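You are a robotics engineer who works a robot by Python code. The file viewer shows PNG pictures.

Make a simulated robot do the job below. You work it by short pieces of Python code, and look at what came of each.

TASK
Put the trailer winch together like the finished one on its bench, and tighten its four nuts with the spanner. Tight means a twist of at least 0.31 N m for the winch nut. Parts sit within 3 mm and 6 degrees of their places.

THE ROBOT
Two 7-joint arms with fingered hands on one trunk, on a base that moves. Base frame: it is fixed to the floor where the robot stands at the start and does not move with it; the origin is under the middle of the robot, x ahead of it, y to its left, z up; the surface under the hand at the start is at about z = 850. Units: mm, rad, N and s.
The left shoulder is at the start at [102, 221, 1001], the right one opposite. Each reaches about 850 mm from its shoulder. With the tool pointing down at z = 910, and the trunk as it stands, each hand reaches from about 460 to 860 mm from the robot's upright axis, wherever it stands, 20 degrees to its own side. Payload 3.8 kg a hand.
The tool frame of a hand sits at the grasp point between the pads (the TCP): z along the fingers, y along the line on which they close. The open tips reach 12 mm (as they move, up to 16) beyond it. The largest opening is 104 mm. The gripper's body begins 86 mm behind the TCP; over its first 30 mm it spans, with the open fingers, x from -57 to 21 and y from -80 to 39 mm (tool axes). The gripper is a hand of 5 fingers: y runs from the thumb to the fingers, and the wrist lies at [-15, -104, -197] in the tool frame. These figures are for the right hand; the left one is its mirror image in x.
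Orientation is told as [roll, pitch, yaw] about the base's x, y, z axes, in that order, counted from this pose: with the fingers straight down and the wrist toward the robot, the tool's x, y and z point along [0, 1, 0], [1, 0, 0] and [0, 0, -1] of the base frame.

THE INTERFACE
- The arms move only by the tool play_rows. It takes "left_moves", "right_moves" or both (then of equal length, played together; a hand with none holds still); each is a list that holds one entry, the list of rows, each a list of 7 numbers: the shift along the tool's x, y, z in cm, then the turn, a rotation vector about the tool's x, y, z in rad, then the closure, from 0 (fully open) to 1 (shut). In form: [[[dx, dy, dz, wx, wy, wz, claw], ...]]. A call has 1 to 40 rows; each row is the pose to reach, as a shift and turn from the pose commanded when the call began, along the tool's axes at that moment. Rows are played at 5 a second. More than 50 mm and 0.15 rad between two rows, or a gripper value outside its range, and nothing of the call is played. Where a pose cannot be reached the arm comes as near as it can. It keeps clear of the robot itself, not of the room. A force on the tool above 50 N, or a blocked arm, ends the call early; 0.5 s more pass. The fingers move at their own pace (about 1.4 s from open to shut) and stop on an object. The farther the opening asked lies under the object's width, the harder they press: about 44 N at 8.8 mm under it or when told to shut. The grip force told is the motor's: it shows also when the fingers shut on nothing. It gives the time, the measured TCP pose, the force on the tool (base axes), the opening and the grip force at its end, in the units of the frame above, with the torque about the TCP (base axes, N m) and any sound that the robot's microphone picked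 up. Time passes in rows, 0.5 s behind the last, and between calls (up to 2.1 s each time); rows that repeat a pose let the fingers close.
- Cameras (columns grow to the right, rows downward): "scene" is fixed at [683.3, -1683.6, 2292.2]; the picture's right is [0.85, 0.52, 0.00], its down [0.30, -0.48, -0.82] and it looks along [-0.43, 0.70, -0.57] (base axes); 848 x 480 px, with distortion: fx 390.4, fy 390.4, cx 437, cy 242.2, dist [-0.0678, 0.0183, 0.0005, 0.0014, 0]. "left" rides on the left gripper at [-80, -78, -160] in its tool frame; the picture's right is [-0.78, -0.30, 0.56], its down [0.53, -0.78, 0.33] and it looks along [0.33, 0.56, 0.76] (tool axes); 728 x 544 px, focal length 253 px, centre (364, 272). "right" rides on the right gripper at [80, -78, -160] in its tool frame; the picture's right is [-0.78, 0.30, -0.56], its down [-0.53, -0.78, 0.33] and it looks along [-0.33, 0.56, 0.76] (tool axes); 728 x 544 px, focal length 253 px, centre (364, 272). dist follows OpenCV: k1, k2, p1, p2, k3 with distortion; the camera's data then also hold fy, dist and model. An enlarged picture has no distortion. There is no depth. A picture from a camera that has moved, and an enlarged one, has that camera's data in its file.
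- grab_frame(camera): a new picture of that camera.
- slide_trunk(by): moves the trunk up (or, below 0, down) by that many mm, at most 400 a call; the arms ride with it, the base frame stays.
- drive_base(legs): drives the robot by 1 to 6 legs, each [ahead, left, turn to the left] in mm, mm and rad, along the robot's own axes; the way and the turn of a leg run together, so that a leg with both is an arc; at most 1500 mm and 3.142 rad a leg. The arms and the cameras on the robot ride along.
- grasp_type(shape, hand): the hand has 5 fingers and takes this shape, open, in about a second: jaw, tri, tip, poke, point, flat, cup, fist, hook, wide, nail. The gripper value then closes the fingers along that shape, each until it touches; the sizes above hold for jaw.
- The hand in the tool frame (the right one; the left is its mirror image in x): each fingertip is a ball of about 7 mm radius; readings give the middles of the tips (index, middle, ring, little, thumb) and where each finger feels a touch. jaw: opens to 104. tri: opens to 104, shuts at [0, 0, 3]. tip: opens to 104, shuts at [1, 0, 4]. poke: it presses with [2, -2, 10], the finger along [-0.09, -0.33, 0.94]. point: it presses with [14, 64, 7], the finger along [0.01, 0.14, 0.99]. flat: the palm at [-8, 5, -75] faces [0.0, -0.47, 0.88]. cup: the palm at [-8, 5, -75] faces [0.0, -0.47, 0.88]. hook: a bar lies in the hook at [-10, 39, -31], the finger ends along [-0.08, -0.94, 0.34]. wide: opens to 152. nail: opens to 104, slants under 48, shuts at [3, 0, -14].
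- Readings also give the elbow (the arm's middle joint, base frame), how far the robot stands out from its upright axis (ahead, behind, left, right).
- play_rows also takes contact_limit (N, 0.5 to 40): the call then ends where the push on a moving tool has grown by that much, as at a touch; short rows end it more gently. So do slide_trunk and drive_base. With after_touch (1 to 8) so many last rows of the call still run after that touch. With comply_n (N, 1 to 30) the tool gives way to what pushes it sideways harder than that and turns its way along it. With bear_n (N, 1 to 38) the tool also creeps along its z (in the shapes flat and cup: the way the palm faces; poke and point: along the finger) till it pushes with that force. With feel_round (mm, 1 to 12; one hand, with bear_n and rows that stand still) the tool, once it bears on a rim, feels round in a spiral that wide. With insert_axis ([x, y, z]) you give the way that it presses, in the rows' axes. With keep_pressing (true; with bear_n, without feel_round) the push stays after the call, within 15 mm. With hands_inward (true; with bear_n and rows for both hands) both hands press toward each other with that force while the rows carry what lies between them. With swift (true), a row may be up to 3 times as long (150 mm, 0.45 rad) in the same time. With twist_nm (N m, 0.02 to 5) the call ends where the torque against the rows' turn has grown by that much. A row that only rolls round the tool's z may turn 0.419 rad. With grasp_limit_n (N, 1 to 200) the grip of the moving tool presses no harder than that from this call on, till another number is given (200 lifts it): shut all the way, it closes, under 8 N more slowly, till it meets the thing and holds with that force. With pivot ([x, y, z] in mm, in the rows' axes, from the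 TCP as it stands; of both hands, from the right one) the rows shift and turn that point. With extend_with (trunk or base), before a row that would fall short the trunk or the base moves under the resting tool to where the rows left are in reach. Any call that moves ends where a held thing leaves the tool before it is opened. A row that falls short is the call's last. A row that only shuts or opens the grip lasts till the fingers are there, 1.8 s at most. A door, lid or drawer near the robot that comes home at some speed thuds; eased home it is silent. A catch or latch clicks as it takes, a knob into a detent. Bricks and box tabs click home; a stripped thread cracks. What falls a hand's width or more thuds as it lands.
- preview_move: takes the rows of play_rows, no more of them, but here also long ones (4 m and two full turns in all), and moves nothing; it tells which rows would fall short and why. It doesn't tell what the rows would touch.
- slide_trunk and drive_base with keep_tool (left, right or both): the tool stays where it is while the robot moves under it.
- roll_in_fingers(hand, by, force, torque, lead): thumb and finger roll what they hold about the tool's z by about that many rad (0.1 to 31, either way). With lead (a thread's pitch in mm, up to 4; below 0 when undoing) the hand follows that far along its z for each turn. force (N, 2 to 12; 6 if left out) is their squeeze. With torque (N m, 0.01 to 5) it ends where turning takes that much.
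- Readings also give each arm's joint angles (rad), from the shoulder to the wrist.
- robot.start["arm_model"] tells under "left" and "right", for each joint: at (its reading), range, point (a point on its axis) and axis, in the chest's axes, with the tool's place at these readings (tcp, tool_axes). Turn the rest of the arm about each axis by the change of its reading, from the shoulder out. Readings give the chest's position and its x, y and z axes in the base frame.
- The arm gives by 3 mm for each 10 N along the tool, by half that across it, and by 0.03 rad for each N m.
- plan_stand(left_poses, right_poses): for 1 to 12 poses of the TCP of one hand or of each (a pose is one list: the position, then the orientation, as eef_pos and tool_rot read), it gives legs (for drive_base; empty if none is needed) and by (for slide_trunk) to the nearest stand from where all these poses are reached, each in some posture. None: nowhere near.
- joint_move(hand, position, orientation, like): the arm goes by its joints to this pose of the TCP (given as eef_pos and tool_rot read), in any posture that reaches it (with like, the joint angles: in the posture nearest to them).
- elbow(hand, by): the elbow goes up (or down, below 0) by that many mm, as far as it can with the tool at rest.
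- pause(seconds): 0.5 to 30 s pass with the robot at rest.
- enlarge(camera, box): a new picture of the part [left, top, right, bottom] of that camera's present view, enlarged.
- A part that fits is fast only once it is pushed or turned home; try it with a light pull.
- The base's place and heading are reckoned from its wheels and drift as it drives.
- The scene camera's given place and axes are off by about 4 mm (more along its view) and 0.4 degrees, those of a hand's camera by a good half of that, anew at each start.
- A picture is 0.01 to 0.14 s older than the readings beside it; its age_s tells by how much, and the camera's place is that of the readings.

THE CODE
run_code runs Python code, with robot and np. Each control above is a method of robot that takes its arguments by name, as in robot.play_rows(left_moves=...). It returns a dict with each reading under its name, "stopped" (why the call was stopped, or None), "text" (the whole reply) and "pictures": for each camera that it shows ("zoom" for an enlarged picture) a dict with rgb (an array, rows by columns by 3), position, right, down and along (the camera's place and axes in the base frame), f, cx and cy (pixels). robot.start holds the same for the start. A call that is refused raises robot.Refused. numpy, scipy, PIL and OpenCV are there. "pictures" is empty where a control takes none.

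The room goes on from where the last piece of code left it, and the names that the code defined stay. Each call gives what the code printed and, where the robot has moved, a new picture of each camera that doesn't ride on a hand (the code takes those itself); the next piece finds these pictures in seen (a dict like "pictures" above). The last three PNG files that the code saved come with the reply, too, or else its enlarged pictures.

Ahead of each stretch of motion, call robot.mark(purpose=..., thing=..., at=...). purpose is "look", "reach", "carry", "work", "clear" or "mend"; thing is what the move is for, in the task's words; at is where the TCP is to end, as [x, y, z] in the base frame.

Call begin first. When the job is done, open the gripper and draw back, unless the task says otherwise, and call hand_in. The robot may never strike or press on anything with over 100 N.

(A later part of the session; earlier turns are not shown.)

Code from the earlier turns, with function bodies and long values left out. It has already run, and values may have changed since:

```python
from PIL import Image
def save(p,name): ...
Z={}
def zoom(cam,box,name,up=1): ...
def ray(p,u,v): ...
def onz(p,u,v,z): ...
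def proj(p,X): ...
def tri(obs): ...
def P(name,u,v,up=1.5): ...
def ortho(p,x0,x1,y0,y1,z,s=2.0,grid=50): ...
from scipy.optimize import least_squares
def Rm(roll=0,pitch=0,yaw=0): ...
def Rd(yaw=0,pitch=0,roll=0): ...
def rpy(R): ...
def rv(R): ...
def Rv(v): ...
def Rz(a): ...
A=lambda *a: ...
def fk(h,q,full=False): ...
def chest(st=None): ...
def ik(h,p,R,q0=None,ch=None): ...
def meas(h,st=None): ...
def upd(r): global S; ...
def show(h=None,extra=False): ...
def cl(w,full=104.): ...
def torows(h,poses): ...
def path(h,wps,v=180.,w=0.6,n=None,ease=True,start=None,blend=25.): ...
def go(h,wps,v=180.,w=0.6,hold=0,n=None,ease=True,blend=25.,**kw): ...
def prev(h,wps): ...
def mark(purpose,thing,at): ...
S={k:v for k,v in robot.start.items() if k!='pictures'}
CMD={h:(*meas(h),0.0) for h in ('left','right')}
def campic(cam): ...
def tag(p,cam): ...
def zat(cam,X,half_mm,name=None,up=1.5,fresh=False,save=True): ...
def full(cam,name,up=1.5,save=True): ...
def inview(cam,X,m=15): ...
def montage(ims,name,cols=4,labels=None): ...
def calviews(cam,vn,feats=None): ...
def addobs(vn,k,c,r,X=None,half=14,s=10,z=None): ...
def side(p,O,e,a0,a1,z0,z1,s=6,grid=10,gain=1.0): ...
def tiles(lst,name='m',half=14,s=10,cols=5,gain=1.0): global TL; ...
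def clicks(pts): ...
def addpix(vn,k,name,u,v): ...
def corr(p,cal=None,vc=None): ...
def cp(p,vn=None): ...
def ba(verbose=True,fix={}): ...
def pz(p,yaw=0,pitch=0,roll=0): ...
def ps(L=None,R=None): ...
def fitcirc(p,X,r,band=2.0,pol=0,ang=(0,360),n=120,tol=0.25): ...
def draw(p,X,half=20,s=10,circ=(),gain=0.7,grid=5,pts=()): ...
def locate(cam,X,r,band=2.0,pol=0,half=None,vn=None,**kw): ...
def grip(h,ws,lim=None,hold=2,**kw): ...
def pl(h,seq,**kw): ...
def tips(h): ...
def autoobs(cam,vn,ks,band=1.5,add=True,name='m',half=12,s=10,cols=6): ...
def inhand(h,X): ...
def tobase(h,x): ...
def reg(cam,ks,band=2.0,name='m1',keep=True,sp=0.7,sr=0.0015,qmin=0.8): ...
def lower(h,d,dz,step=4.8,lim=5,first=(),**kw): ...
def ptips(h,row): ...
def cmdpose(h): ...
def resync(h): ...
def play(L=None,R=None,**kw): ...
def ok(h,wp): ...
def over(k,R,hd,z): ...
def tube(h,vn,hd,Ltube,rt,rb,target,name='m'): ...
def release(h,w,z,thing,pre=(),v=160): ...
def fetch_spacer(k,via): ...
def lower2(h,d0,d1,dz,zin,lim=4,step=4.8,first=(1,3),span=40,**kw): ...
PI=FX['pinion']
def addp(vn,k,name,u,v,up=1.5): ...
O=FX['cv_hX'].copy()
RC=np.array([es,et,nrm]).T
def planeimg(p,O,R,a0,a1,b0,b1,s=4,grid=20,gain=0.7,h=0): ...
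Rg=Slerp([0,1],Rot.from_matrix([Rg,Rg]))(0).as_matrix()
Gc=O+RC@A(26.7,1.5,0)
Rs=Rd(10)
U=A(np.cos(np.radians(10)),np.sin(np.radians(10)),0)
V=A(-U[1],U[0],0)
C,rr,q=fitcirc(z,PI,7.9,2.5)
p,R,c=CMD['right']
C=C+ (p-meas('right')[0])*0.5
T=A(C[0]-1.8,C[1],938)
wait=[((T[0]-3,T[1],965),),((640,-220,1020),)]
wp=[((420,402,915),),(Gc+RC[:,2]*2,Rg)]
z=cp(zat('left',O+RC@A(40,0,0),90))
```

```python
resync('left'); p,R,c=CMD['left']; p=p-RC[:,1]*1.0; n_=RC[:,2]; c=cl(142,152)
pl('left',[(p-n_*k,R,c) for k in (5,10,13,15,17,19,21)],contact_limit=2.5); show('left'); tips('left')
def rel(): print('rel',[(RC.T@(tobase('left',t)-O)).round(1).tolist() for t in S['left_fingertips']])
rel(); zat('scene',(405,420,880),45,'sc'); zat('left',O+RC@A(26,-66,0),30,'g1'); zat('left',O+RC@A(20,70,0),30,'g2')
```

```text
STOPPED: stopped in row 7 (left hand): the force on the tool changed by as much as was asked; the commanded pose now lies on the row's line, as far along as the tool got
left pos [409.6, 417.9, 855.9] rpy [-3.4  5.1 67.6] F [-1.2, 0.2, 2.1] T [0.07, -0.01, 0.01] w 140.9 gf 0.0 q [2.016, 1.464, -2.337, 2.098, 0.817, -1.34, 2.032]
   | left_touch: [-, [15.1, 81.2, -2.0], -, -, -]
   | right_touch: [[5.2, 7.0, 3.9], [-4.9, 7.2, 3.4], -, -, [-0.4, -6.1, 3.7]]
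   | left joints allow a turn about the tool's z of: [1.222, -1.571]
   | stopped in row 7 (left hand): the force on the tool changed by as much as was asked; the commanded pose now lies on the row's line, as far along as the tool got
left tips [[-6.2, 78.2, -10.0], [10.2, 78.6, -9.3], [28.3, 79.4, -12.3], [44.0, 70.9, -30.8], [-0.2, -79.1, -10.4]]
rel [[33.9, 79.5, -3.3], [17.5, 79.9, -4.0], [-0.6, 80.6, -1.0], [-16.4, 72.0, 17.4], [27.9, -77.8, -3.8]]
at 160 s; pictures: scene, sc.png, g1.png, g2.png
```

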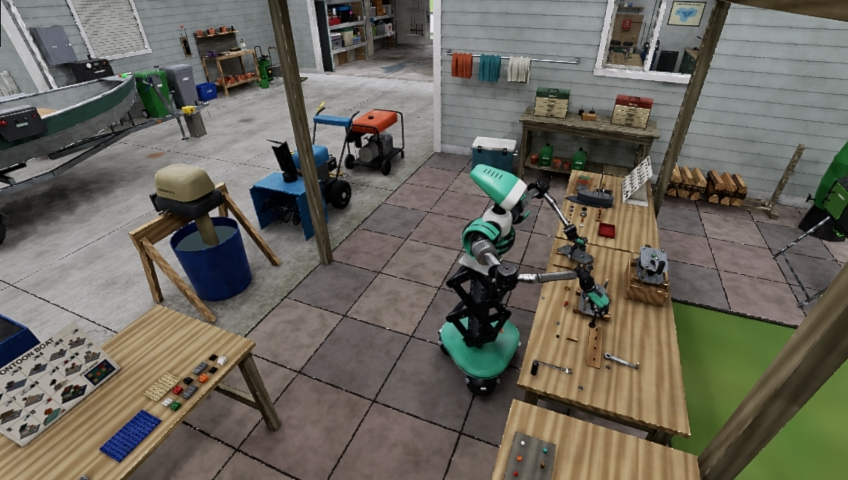

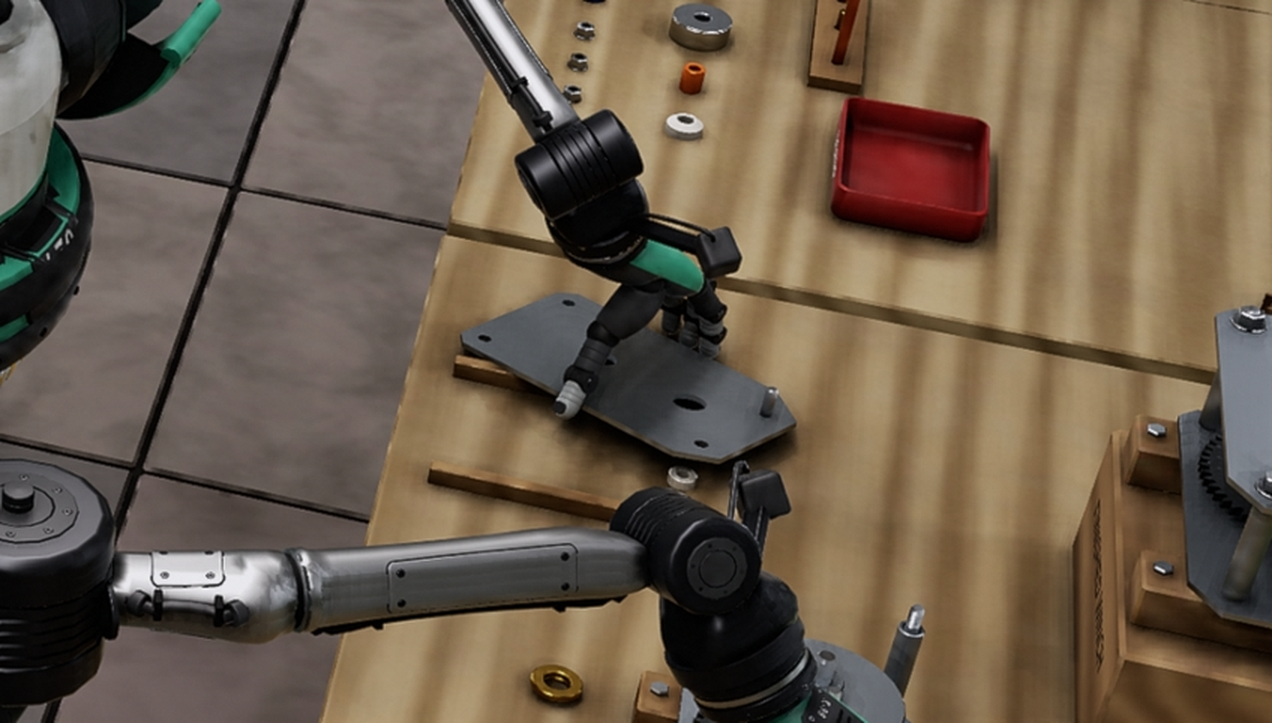

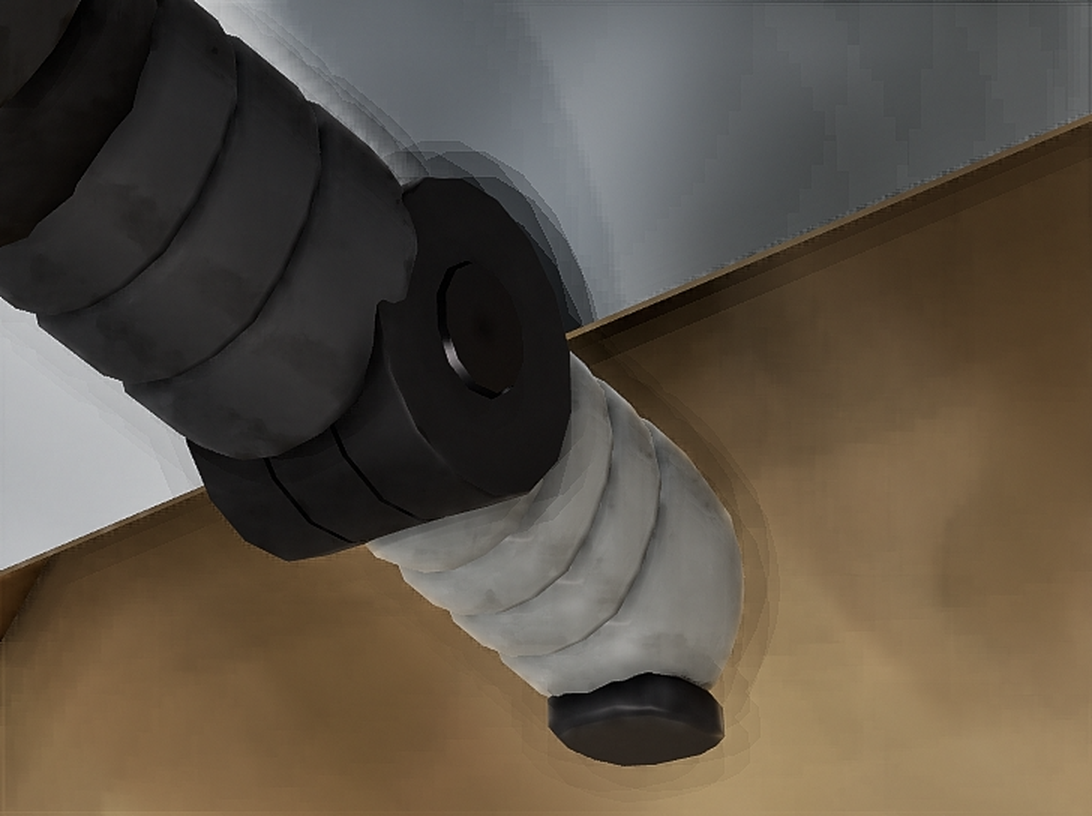

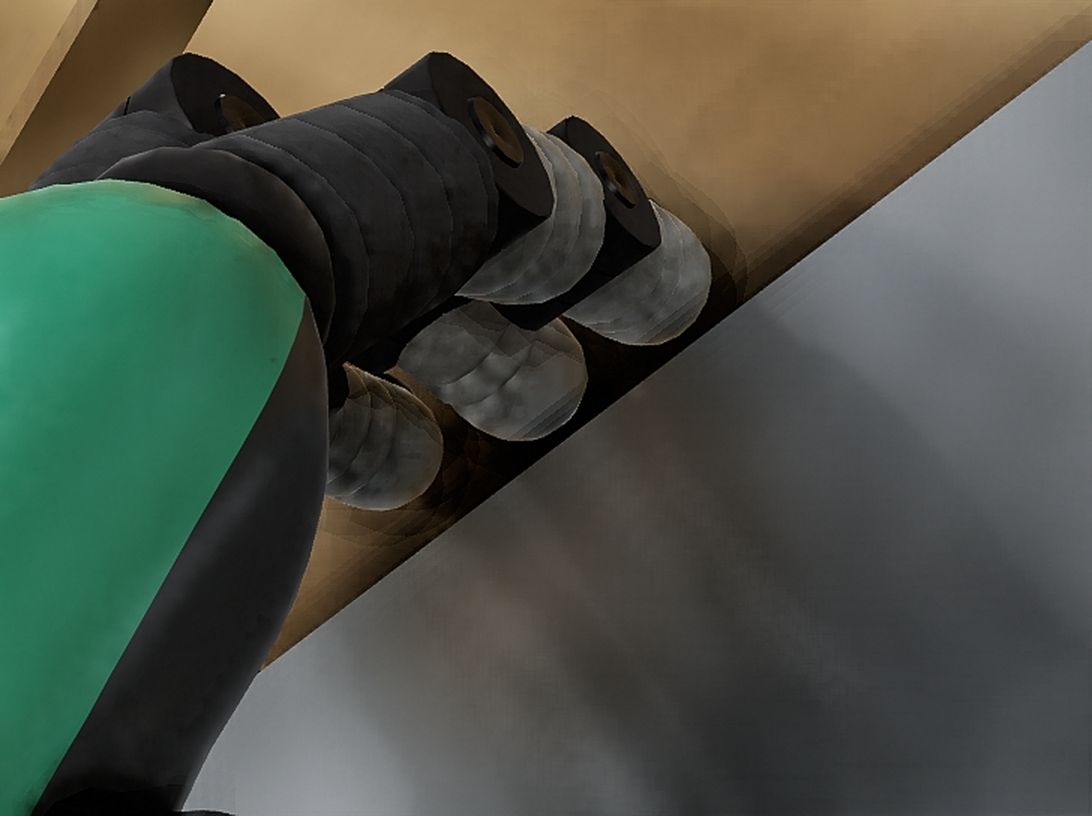

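```python
p,R,c=CMD['left']
pl('left',[(p,R,cl(w,152)) for w in (138,134,130,126,122,116,110,104,104)],bear_n=2,grasp_limit_n=24); show('left'); tips('left'); rel()
p,R,c=CMD['left']
mark('carry','cover plate',U*415+V*253+A(0,0,860))
pl('left',[(p+A(0,0,k),R,0.6) for k in (1.5,4,7,10,10,10)]); show('left'); tips('left')
zat('scene',(405,420,880),45,'sc'); zat('left',O+RC@A(26,-66,10),30,'g1'); zat('left',O+RC@A(20,70,10),30,'g2')
```

```text
left pos [408.7, 416.9, 859.9] rpy [-3.4  5.2 67.7] F [-1.0, 0.3, 4.1] T [-0.05, 0.02, -0.06] w 130.1 gf 24.5 q [2.019, 1.475, -2.33, 2.105, 0.819, -1.349, 2.023]
   | left_mean force: [-0.89, -1.21, 3.49]
   | left_touch: [[-6.4, 67.2, -6.5], [11.9, 68.8, -4.4], [28.3, 66.9, -6.8], -, [-0.3, -64.9, -6.6]]
   | right_mean force: [0.03, -0.04, -1.41]
   | right_touch: [[5.2, 7.0, 3.6], [-5.4, 7.3, 3.0], -, -, [-0.6, -6.0, 2.1]]
   | left joints allow a turn about the tool's z of: [4.363, -1.571]
left tips [[-5.6, 71.6, -5.6], [11.8, 71.8, -4.8], [28.5, 71.7, -7.9], [42.8, 64.4, -25.1], [-0.2, -70.1, -5.5]]
rel [[33.0, 71.3, -4.0], [15.6, 71.4, -4.8], [-1.1, 71.3, -1.7], [-15.5, 63.9, 15.4], [27.7, -70.4, -4.7]]
left pos [410.5, 418.4, 873.9] rpy [-3.6  5.9 67.8] F [2.3, 4.4, 12.6] T [-0.52, 0.28, 0.06] w 98.5 gf 23.7 q [2.042, 1.497, -2.3, 2.11, 0.853, -1.372, 1.979]
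   | left_mean force: [2.3, 4.4, 10.62]
   | left_touch: [[-6.0, 55.3, -0.8], [11.1, 55.5, 1.4], -, -, [5.5, -47.0, 10.8]]
   | right_mean force: [0.2, 0.01, -1.29]
   | right_touch: [[4.2, 7.5, 4.4], [-5.0, 8.1, 3.1], -, -, [-0.6, -5.7, 2.5]]
   | left joints allow a turn about the tool's z of: [4.363, -1.396]
left tips [[-5.6, 60.3, 0.6], [10.4, 61.7, -0.7], [27.8, 64.4, -3.9], [42.9, 58.8, -21.0], [-0.2, -43.0, 2.7]]
at 164 s; pictures: scene, sc.png, g1.png, g2.png
```

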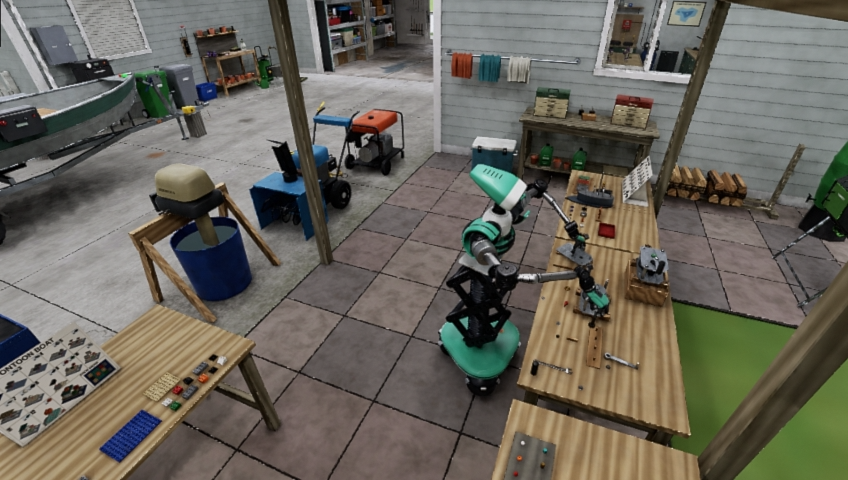

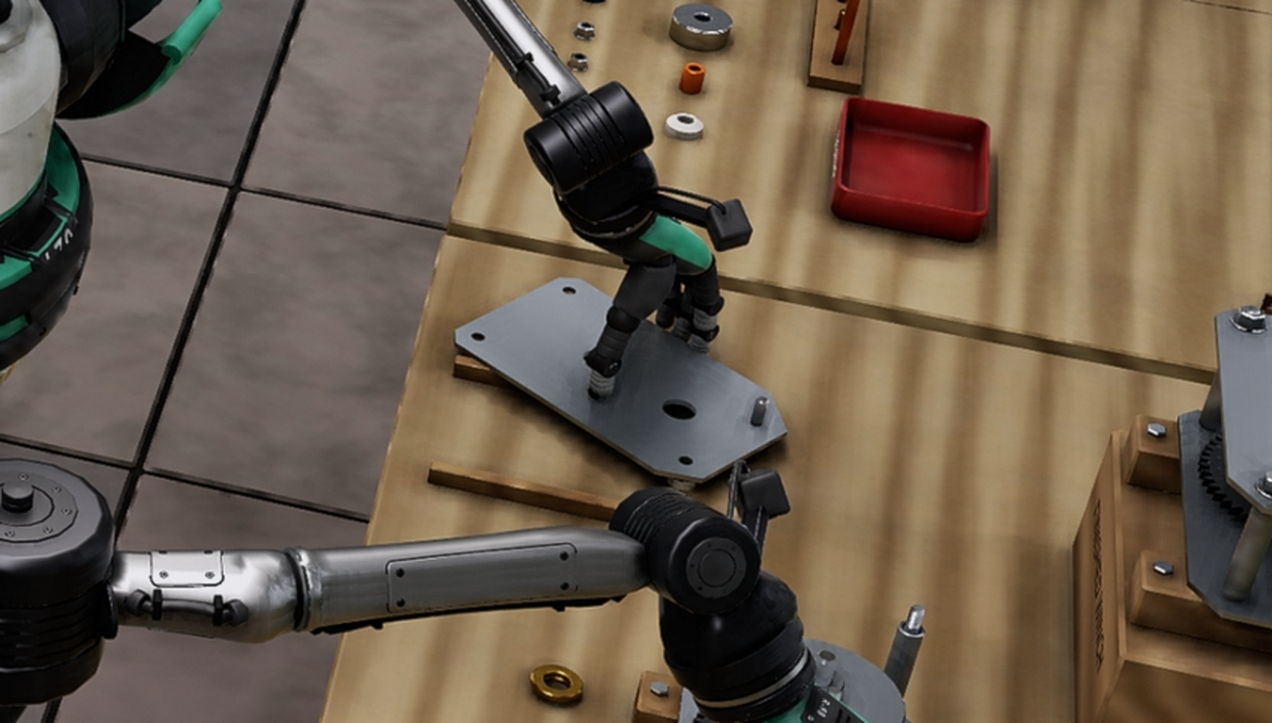

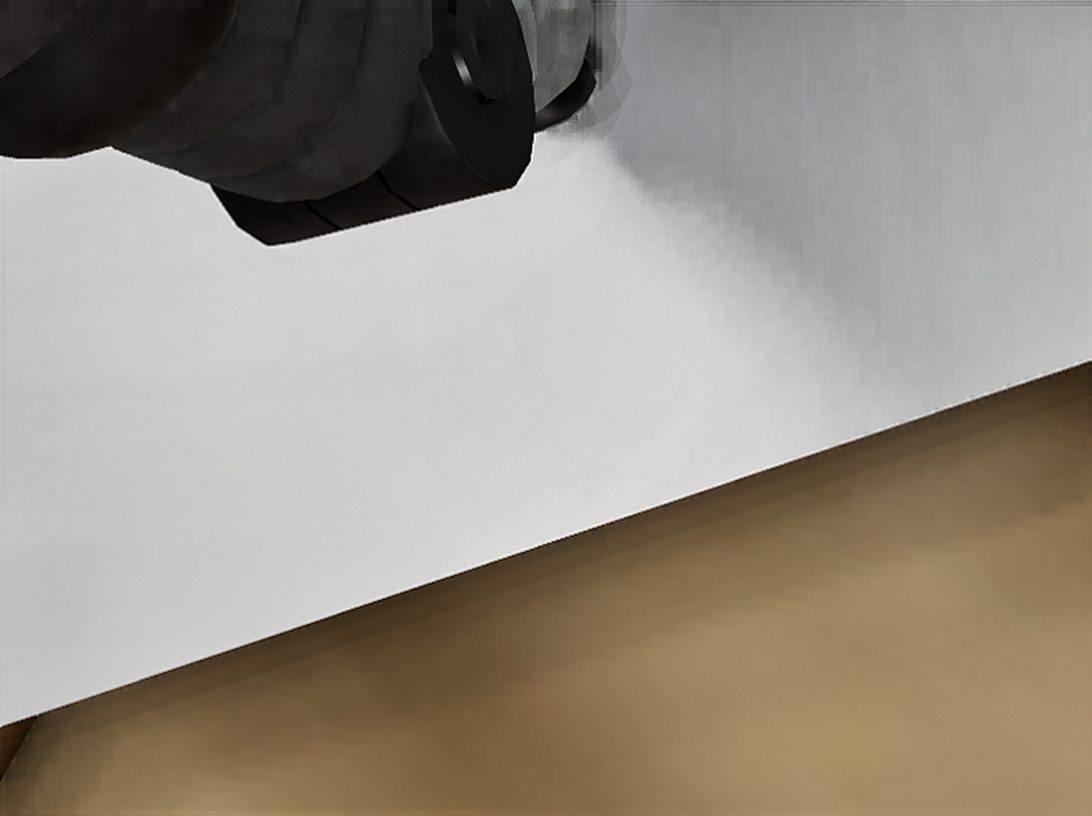

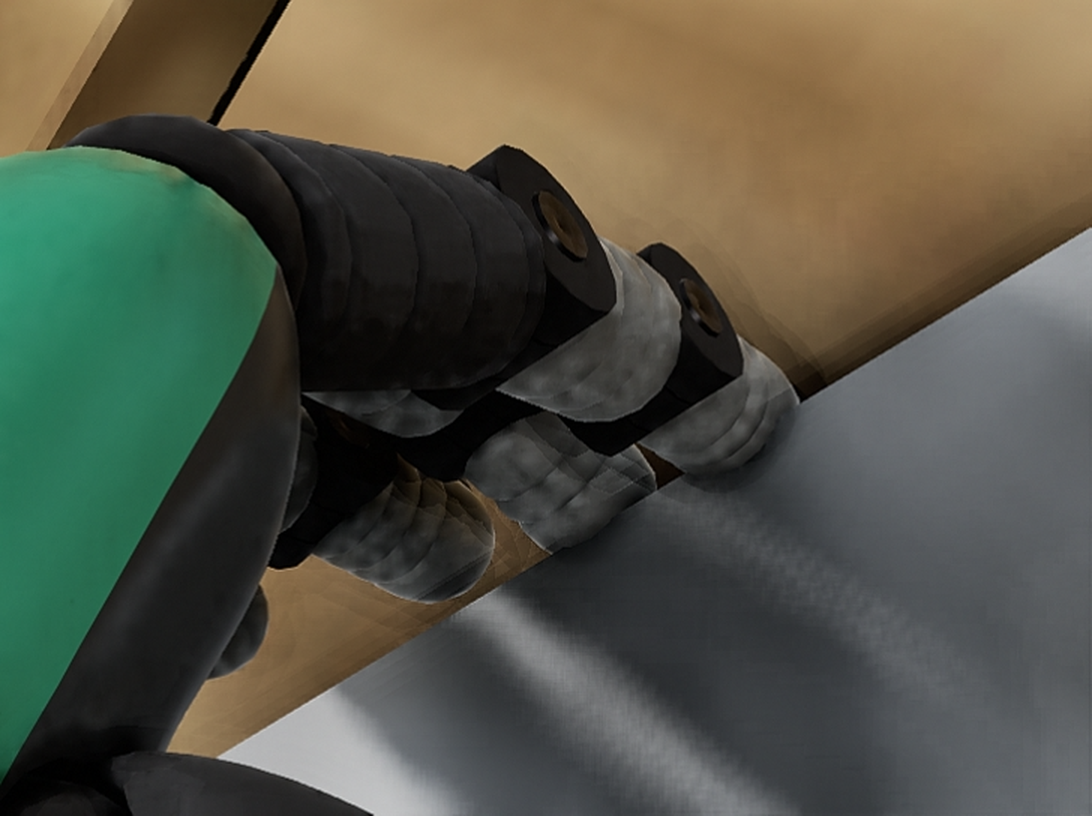

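```python
resync('left'); p,R,c=CMD['left']
mark('mend','cover plate',p+A(0,0,12))
seq=[(p+A(0,0,k),R,cl(w,152)) for k,w in ((2,100),(5,110),(8,122),(11,135),(12,146),(12,146))]
pl('left',seq); show('left'); tips('left')
full('left','lf'); zat('scene',(405,410,870),40,'sc')
zl=zat('left',O+RC@A(40,-10,0),95,'lc')
```

```text
left pos [408.5, 418.1, 880.4] rpy [-3.4  5.4 67.6] F [0.1, 0.4, 0.3] T [0.0, 0.03, -0.01] w 145.4 gf 0.2 q [2.047, 1.508, -2.286, 2.131, 0.85, -1.401, 1.974]
   | right_touch: [[5.0, 6.9, 3.9], [-5.4, 7.7, 2.2], -, -, [-0.9, -6.0, 2.1]]
   | left joints allow a turn about the tool's z of: [4.363, -1.396]
left tips [[-5.8, 79.5, -11.5], [11.6, 79.2, -11.1], [27.9, 80.3, -13.7], [44.9, 74.8, -35.4], [-0.4, -80.0, -12.3]]
at 165 s; pictures: scene, lf.png, sc.png, lc.png
```

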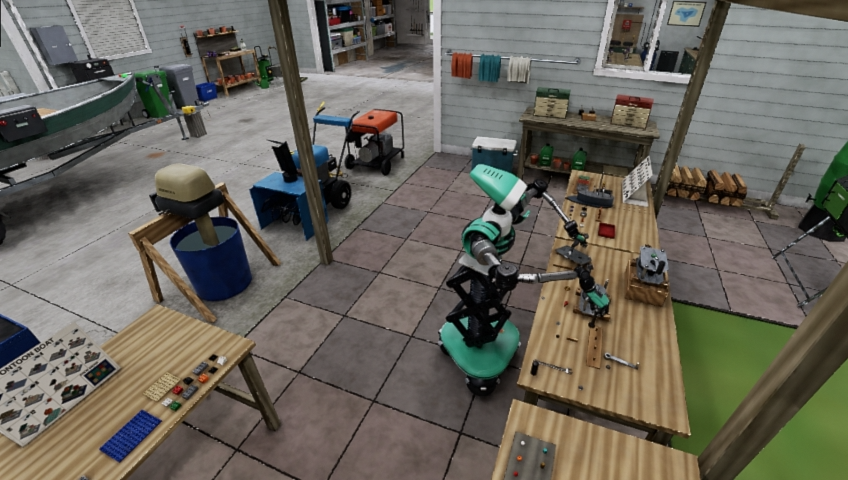

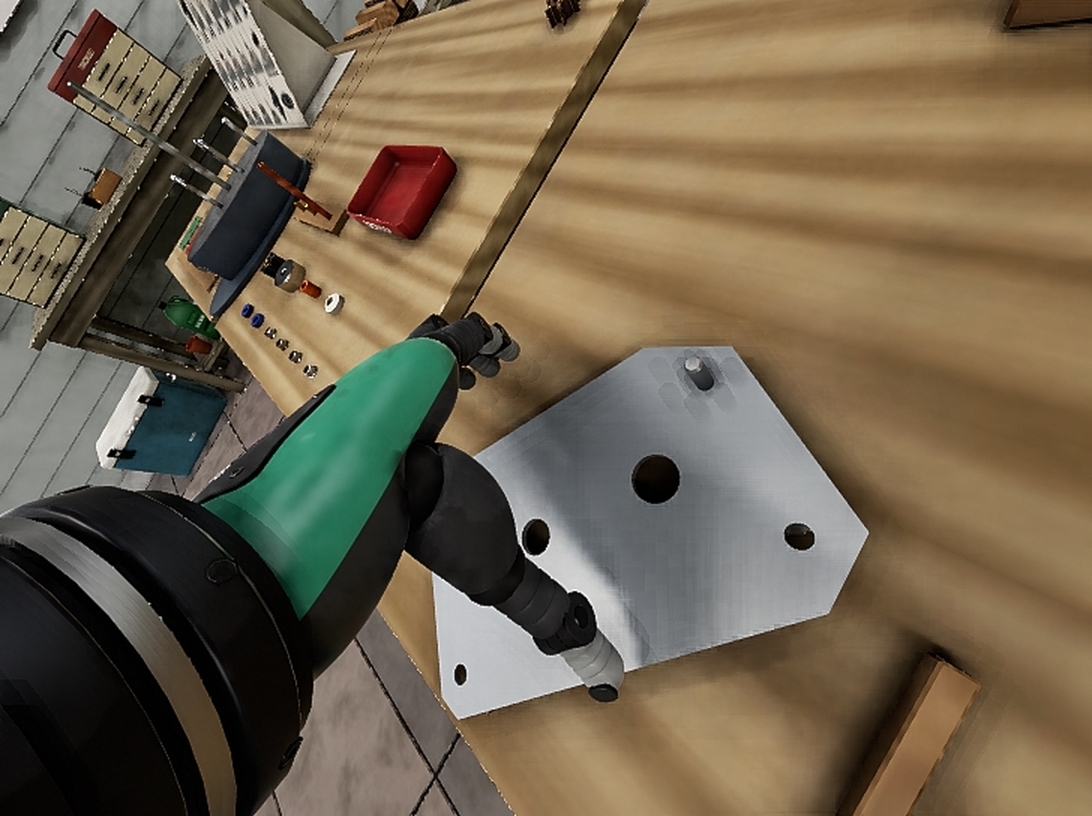

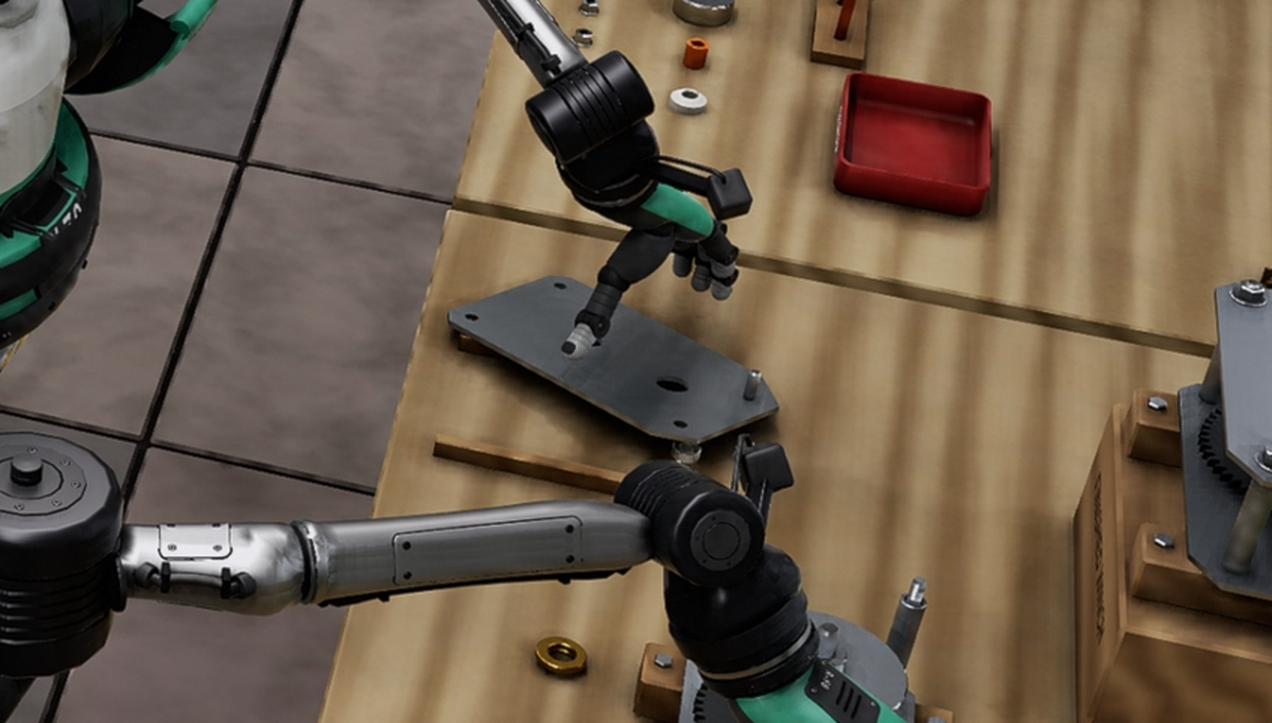

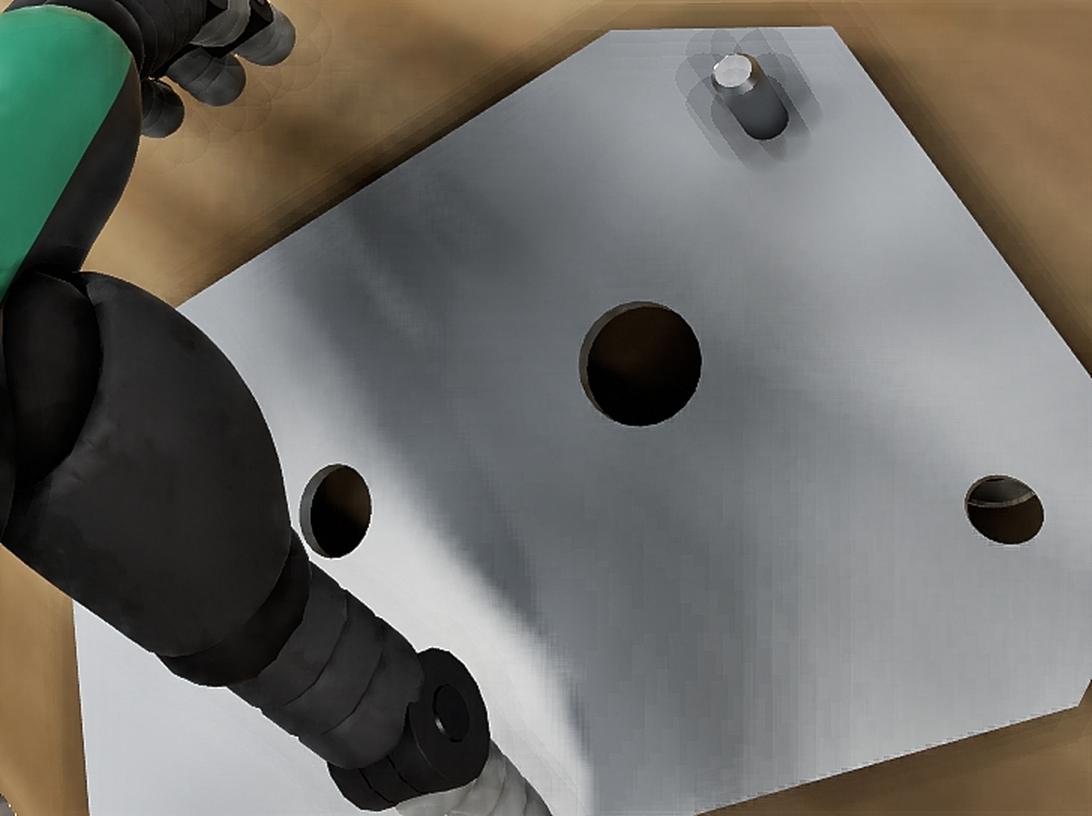

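```python
CVM={'hX':(0,0,0),'hP':(71.1,0,0),'hC':(110.2,-42,0),'hA':(-65,48.1,0),'hB':(-65,-48.1,0),'c0':(94.8,66,0),'c1':(129,40.2,0),'c2':(129,-48,0),'c3':(105.2,-66,0),'pin':(111,30.3,21)}
CVR={'hX':9.15,'hP':11.15,'hC':4.6,'hA':4.6,'hB':4.6}
def fitpose(obs,O0,R0,model,w=None):
    def res(x):
        R=Rv(x[3:])@R0; out=[]
        for (p,u,v,k) in obs:
            o,d=ray(p,u,v); Y=O0+x[:3]+R@np.array(model[k] if isinstance(k,str) else k,float)-o; out.append((Y-d*(Y@d))*(0.5 if p['cam']=='scene' else 1))
        return np.concatenate(out)
    r=least_squares(res,np.zeros(6),x_scale=[1,1,1,.01,.01,.01]); print('fit res',np.linalg.norm(r.fun.reshape(-1,3),axis=1).round(2))
    return O0+r.x[:3],Rv(r.x[3:])@R0
def OB(name,u,v,k,up=1.5,vn=None):
    p,uu,vv=P(name,u,v,up); return (cp(p,vn),uu,vv,k)
obsL=[OB('lc',640,364,'hP'),OB('lc',336,511,'hX'),OB('lc',1004,510,'hC'),OB('lc',611,31,'c0'),OB('lc',834,27,'c1'),OB('lc',1079,705,'c3'),OB('lc',732,70,'pin'),OB('lf',868,531,'c2'),OB('lf',460,674,'hB')]
O2,RC2=fitpose(obsL,O,RC,CVM); print(O2,RC2,np.degrees(np.arctan2(RC2[1,0],RC2[0,0])))
obsS=[OB('sc',471,317,'hB'),OB('sc',559,286,'hA'),OB('sc',671,384,'hP'),OB('sc',680,424,'hC')]
O3,RC3=fitpose(obsL+obsS,O,RC,CVM); print(O3,RC3)
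for nm,s_ in (('cornerA',(-69,66,-4)),('cornerA2',(-79,56,-4)),('left mid',(24,66,0)),('right mid',(24,-66,0)),('com',(23.7,0,0))): print(nm,(O2+RC2@A(*s_)).round(1),(O3+RC3@A(*s_)).round(1))
```

```text
fit res [0.39 0.32 0.22 0.27 0.31 0.05 0.14 0.55 0.27]
[375.331 411.522 868.915] [[ 0.906  0.422 -0.019]
 [-0.416  0.899  0.134]
 [ 0.074 -0.114  0.991]] -24.64092585576675
fit res [0.3  0.18 0.19 0.34 0.4  0.12 0.23 0.54 0.51 0.3  0.39 0.51 0.23]
[375.248 411.487 868.621] [[ 0.907  0.421 -0.019]
 [-0.415  0.9    0.132]
 [ 0.073 -0.111  0.991]]
cornerA [340.7 499.  852.3] [340.5 499.  852.3]
cornerA2 [327.4 494.2 852.7] [327.3 494.2 852.7]
left mid [424.9 460.9 863.2] [424.8 460.9 863. ]
right mid [369.2 342.2 878.2] [369.2 342.1 877.7]
com [396.8 401.7 870.7] [396.7 401.6 870.3]
at 165 s; pictures: none, as the robot has not moved
```

```python
O,RC=O2,RC2; yawc=np.degrees(np.arctan2(RC[1,0],RC[0,0]))+90; Rl=Rd(yawc)
Gc=O+RC@A(26.7,0,0); c=cl(150,152)
mark('mend','cover plate',(Gc[0],Gc[1],850))
resync('left')
go('left',[((Gc[0],Gc[1],882),Rl,c),((Gc[0],Gc[1],868),)],v=60,blend=5)
p,R,c=CMD['left']
pl('left',[(p-A(0,0,k),R,c) for k in (4,8,12,16,19,21,23,25)],contact_limit=5); show('left'); tips('left')
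full('left','lf'); zat('scene',(400,400,870),40,'sc')
```

```text
STOPPED: stopped in row 8 (left hand): the force on the tool changed by as much as was asked; the commanded pose now lies on the row's line, as far along as the tool got
left pos [399.0, 400.0, 845.0] rpy [-0.2  0.3 65.4] F [-0.3, -1.0, 1.1] T [-0.09, 0.06, -0.02] w 150.2 gf 0.1 q [1.859, 1.407, -2.225, 2.157, 0.724, -1.445, 2.098]
   | left_touch: [-, -, -, -, [1.1, -65.9, -17.4]]
   | right_touch: [[5.4, 6.5, 4.2], [-5.7, 7.8, 3.2], -, -, [-0.4, -5.7, 3.3]]
   | left joints allow a turn about the tool's z of: [4.538, -1.222]
   | stopped in row 8 (left hand): the force on the tool changed by as much as was asked; the commanded pose now lies on the row's line, as far along as the tool got
left tips [[-6.2, 81.0, -13.1], [10.8, 81.6, -11.2], [27.5, 82.5, -15.9], [45.0, 77.2, -36.6], [0.0, -83.0, -15.5]]
at 169 s; pictures: scene, lf.png, sc.png
```

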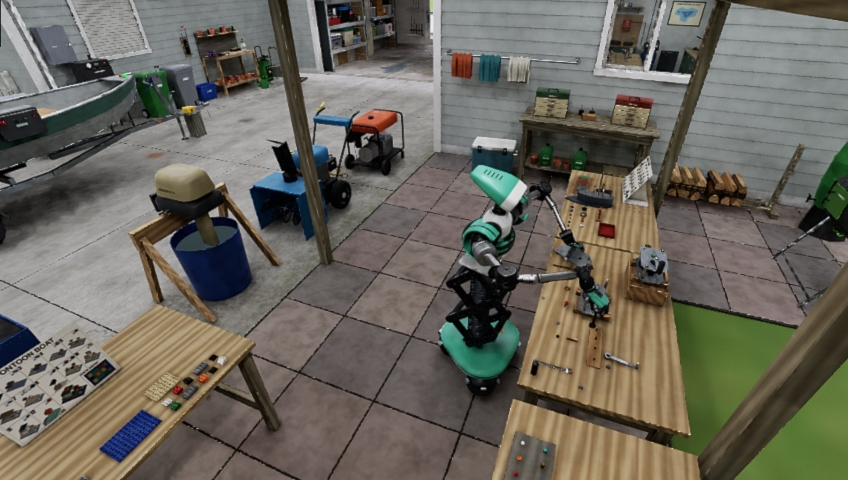

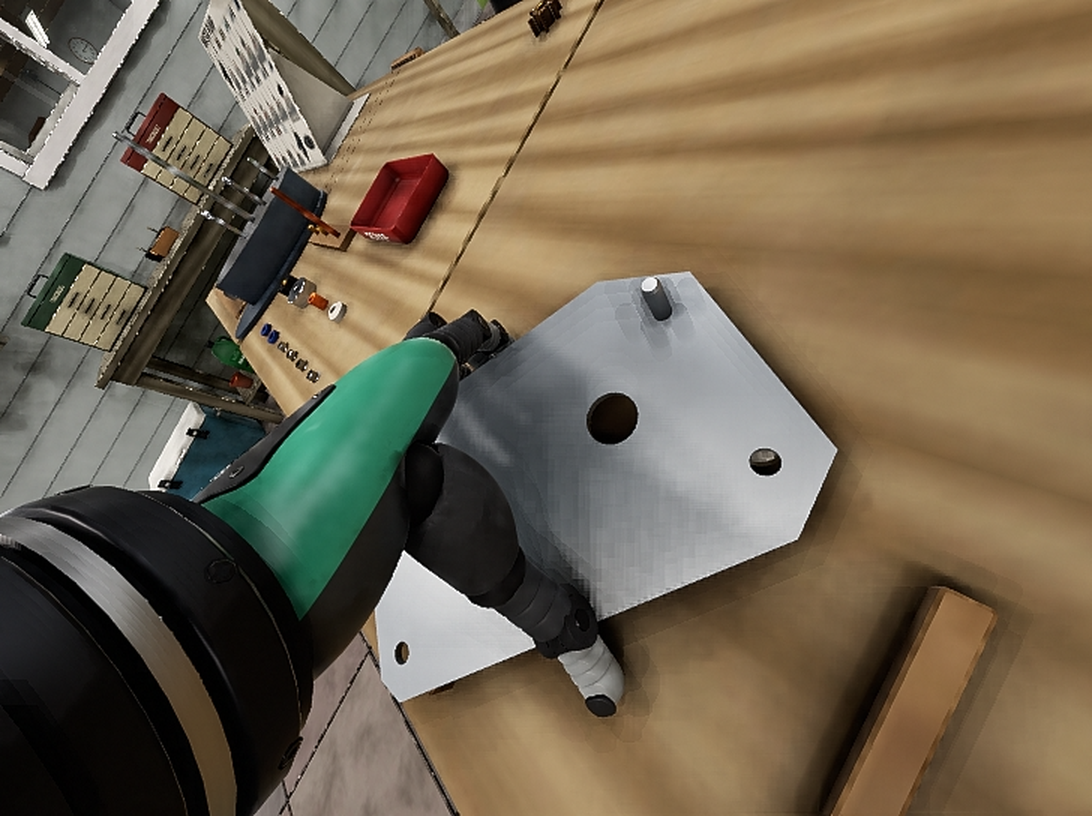

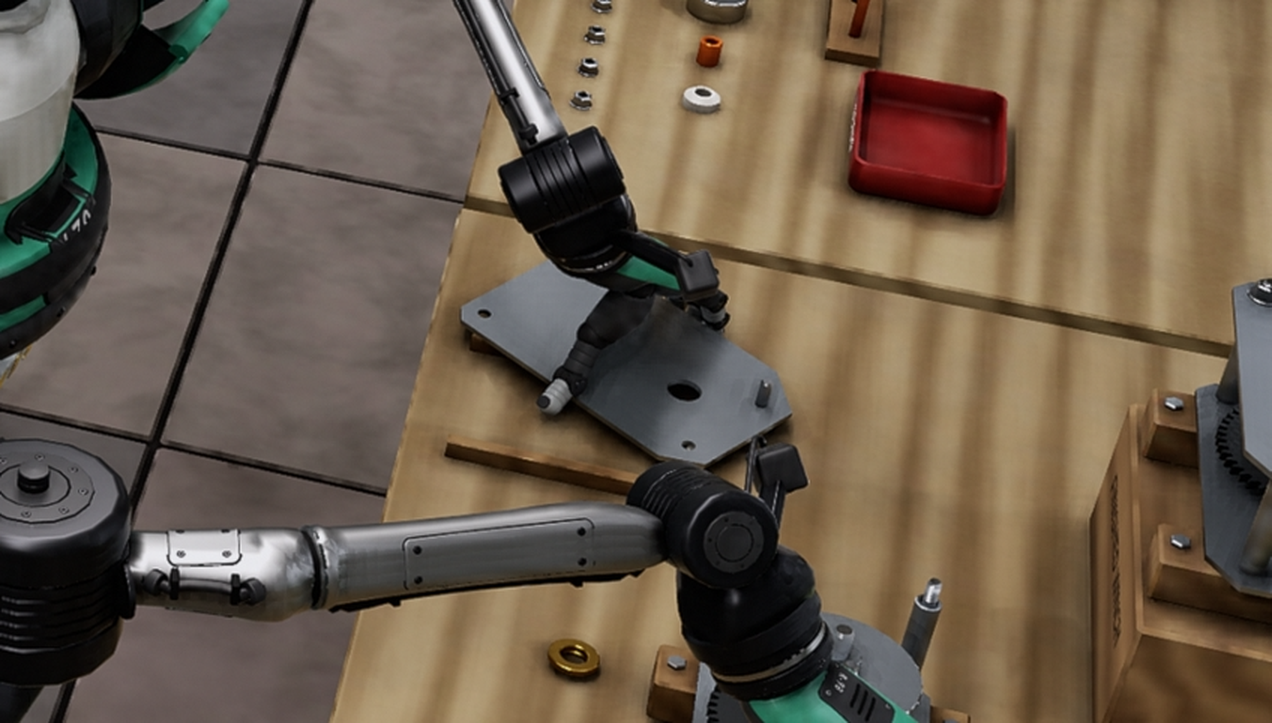

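```python
def toolray(p,u,v):
    o,d=ray(cp(p),u,v); t,R=p['tool']; return R.T@(o-t),R.T@d
def onx(p,u,v,x,up=1.5):
    o,d=toolray(p,(u+.5)/up-.5,(v+.5)/up-.5); return o+d*(x-o[0])/d[0]
for nm,(u,v),tip in [('150',(581,619),(-83,-15.5)),('148.7',(582,614),(-81.1,-13.3)),('jaw104',(577,581),(-58.7,1.9)),('tri54',(577,552),(-35.2,2.7))]:
    X=onx(Z['lf'],u,v,-9.5); d=A(*tip)-X[1:]; print(nm,X.round(1),'len %.1f splay %.0f'%(np.linalg.norm(d),np.degrees(np.arctan2(-d[0],d[1]))))
X=onx(Z['g1'],472,40,-9.5); d=A(-43,2.7)-X[1:]; print('on top',X.round(1),np.linalg.norm(d),np.degrees(np.arctan2(-d[0],d[1])))
zat('left',tobase('left',(0,-70,-25)),28,'g3'); zat('left',tobase('left',(0,75,-30)),35,'g4')
X=[]; zat('scene',tobase('left',(0,0,-30)),20,'sc')
```

```text
150 [ -9.5 -65.7 -36.8] len 27.5 splay 39
148.7 [ -9.5 -64.3 -35.2] len 27.6 splay 38
jaw104 [ -9.5 -53.7 -31.3] len 33.5 splay 9
tri54 [ -9.5 -43.  -23.9] len 27.7 splay -16
on top [ -9.5 -50.  -22.6] 26.251457003675718 -15.455022398490726
at 169 s; pictures: g3.png, g4.png, sc.png
```

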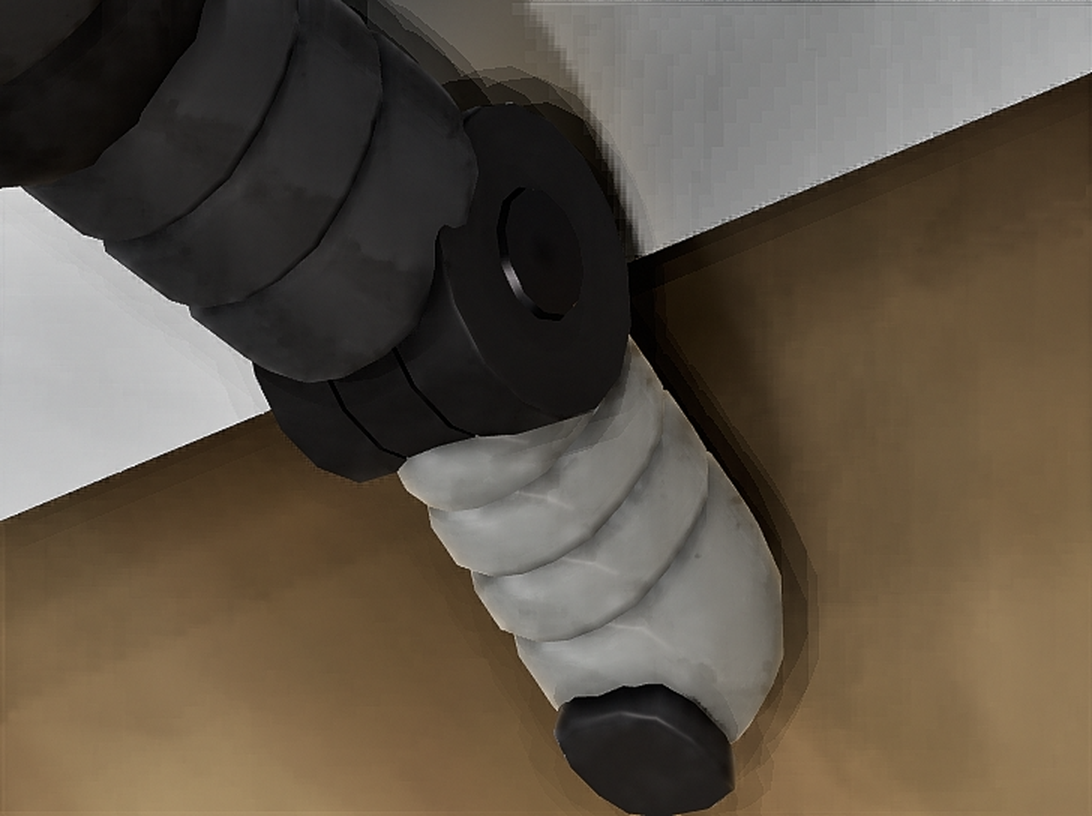

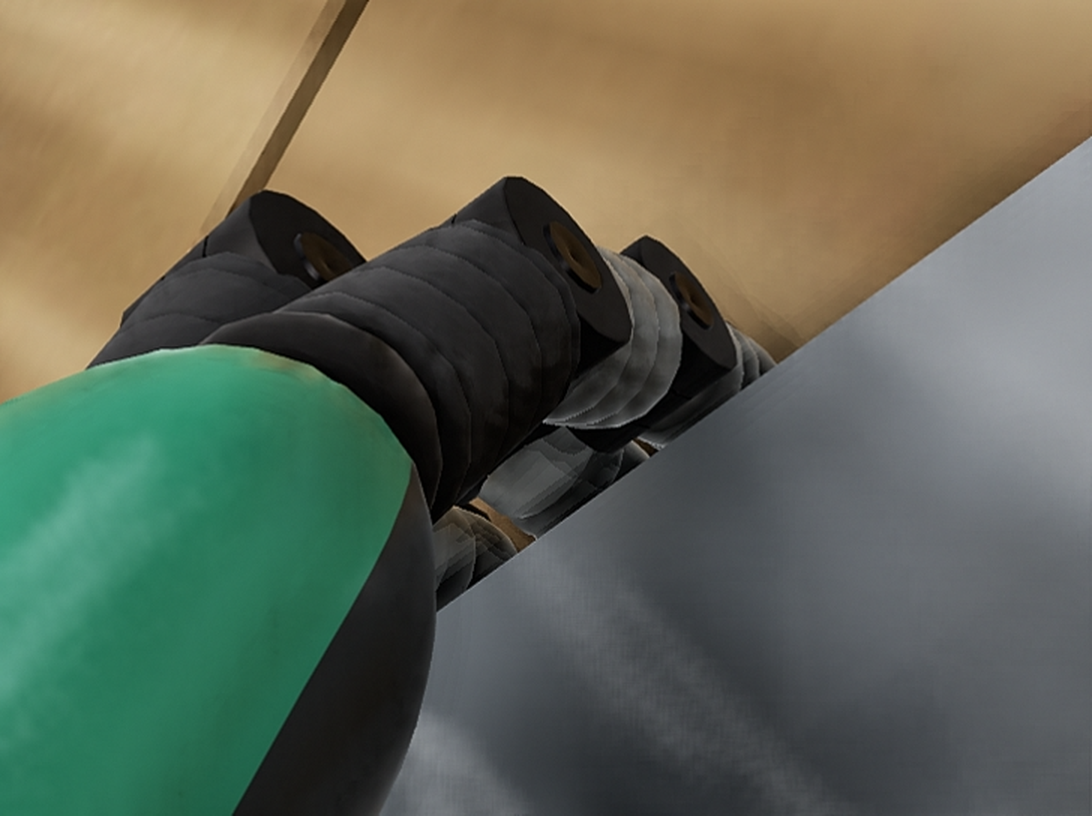

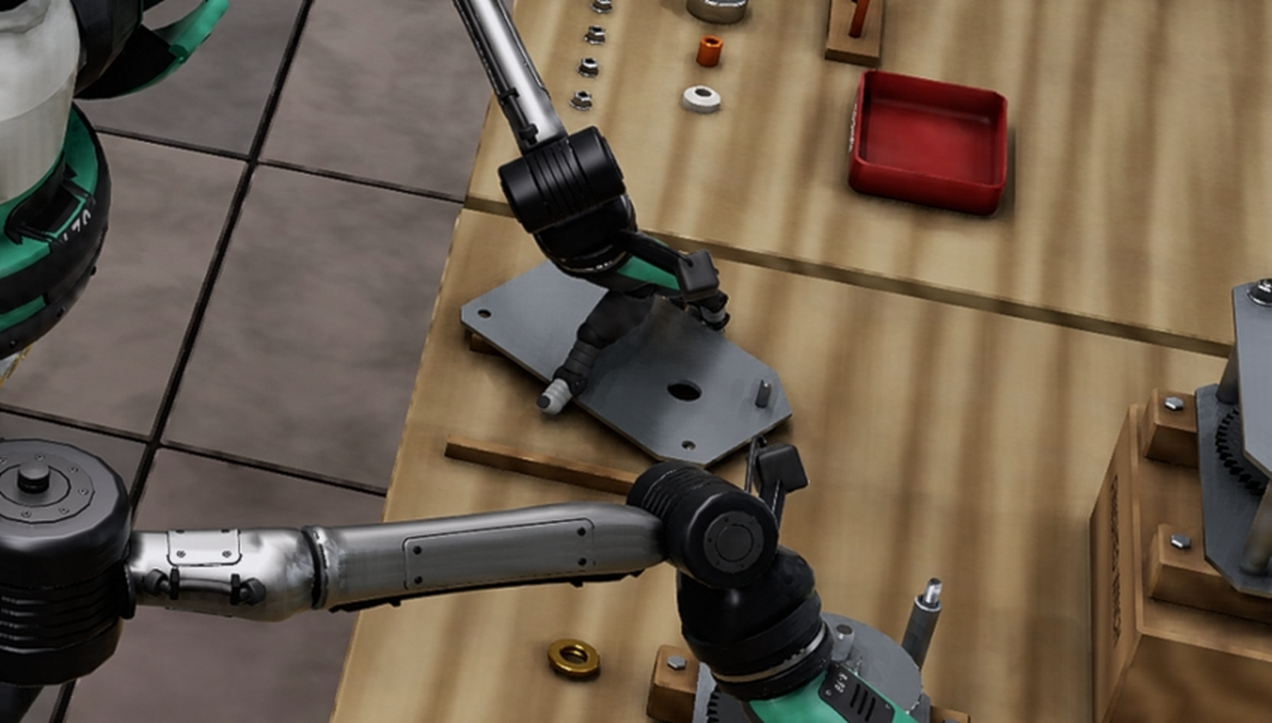

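```python
obsL=[OB('lf',612,418,'hP'),OB('lf',765,462,'hC'),OB('lf',597,282,'c0'),OB('lf',690,272,'c1'),OB('lf',837,449,'c2'),OB('lf',797,540,'c3'),OB('lf',402,652,'hB'),OB('lf',650,285,'pin')]
obsS=[OB('sc',484,314,'hB'),OB('sc',684,391,'hP'),OB('sc',688,445,'hC')]
O3,RC3=fitpose(obsL+obsS,O,RC,CVM); print(O3,RC3)
for nm,s_ in (('left mid',(26.7,66,0)),('right mid',(26.7,-66,0)),('com',(23.7,0,0)),('c2',(129,-48,-4)),('c3',(105,-66,-4))): print(nm,(O3+RC3@A(*s_)).round(1),inhand('left',O3+RC3@A(*s_)).round(1))
for nm,(u,v) in (('DIP',(693,297)),('PIP',(572,255))): print(nm,onx(Z['g4'],u,v,-14.5).round(1))
```

```text
fit res [0.1  0.09 0.33 0.17 0.38 0.43 0.08 0.39 0.2  0.32 0.42]
[374.944 410.657 871.415] [[ 0.906  0.424  0.015]
 [-0.422  0.903 -0.077]
 [-0.046  0.063  0.997]]
left mid [427.1 459.  874.4] [ -1.   65.2 -29.7]
right mid [371.1 339.8 866. ] [  0.2 -66.5 -20.6]
com [396.4 400.7 870.3] [  2.6  -0.6 -25.3]
c2 [471.4 313.2 858.5] [-102.   -48.8  -12.9]
c3 [442.  307.1 858.4] [-77.8 -66.7 -12.8]
DIP [-14.5  75.7 -31.7]
PIP [-14.5  67.3 -50. ]
at 169 s; pictures: none, as the robot has not moved
```

```python
resync('left'); p,R,c=CMD['left']
wp=[((p[0],p[1],895),),((470,392,925),Rd(70))]
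assert ok('left',wp+[((489,391,882),),((414,244,886),Rd(15))])
mark('reach','cover plate',(489,391,882))
go('left',wp,v=130,blend=12)
upd(robot.grasp_type(shape='tip',hand='left')); CMD['left']=(*CMD['left'][:2],0.0); show('left'); tips('left')
full('left','lf'); zat('scene',(400,400,870),40,'sc'); zat('left',(450,390,872),75,'lc')
```

```text
left pos [471.0, 391.8, 925.1] rpy [ 0.2  0.1 70.3] F [-0.2, 0.0, 0.9] T [0.01, -0.01, -0.04] w 98.4 gf 0.0 q [1.922, 1.227, -2.032, 1.967, 0.969, -1.597, 2.014]
   | right_touch: [[5.0, 7.2, 4.9], [-4.6, 8.3, 4.2], -, -, [0.3, -6.7, 2.9]]
left tips [[-1.5, 59.1, 1.9], [9.0, -3.1, -44.4], [25.9, -6.9, -52.0], [37.6, -8.8, -55.6], [-0.6, -59.3, 2.2]]
at 172 s; pictures: scene, lf.png, sc.png, lc.png
```

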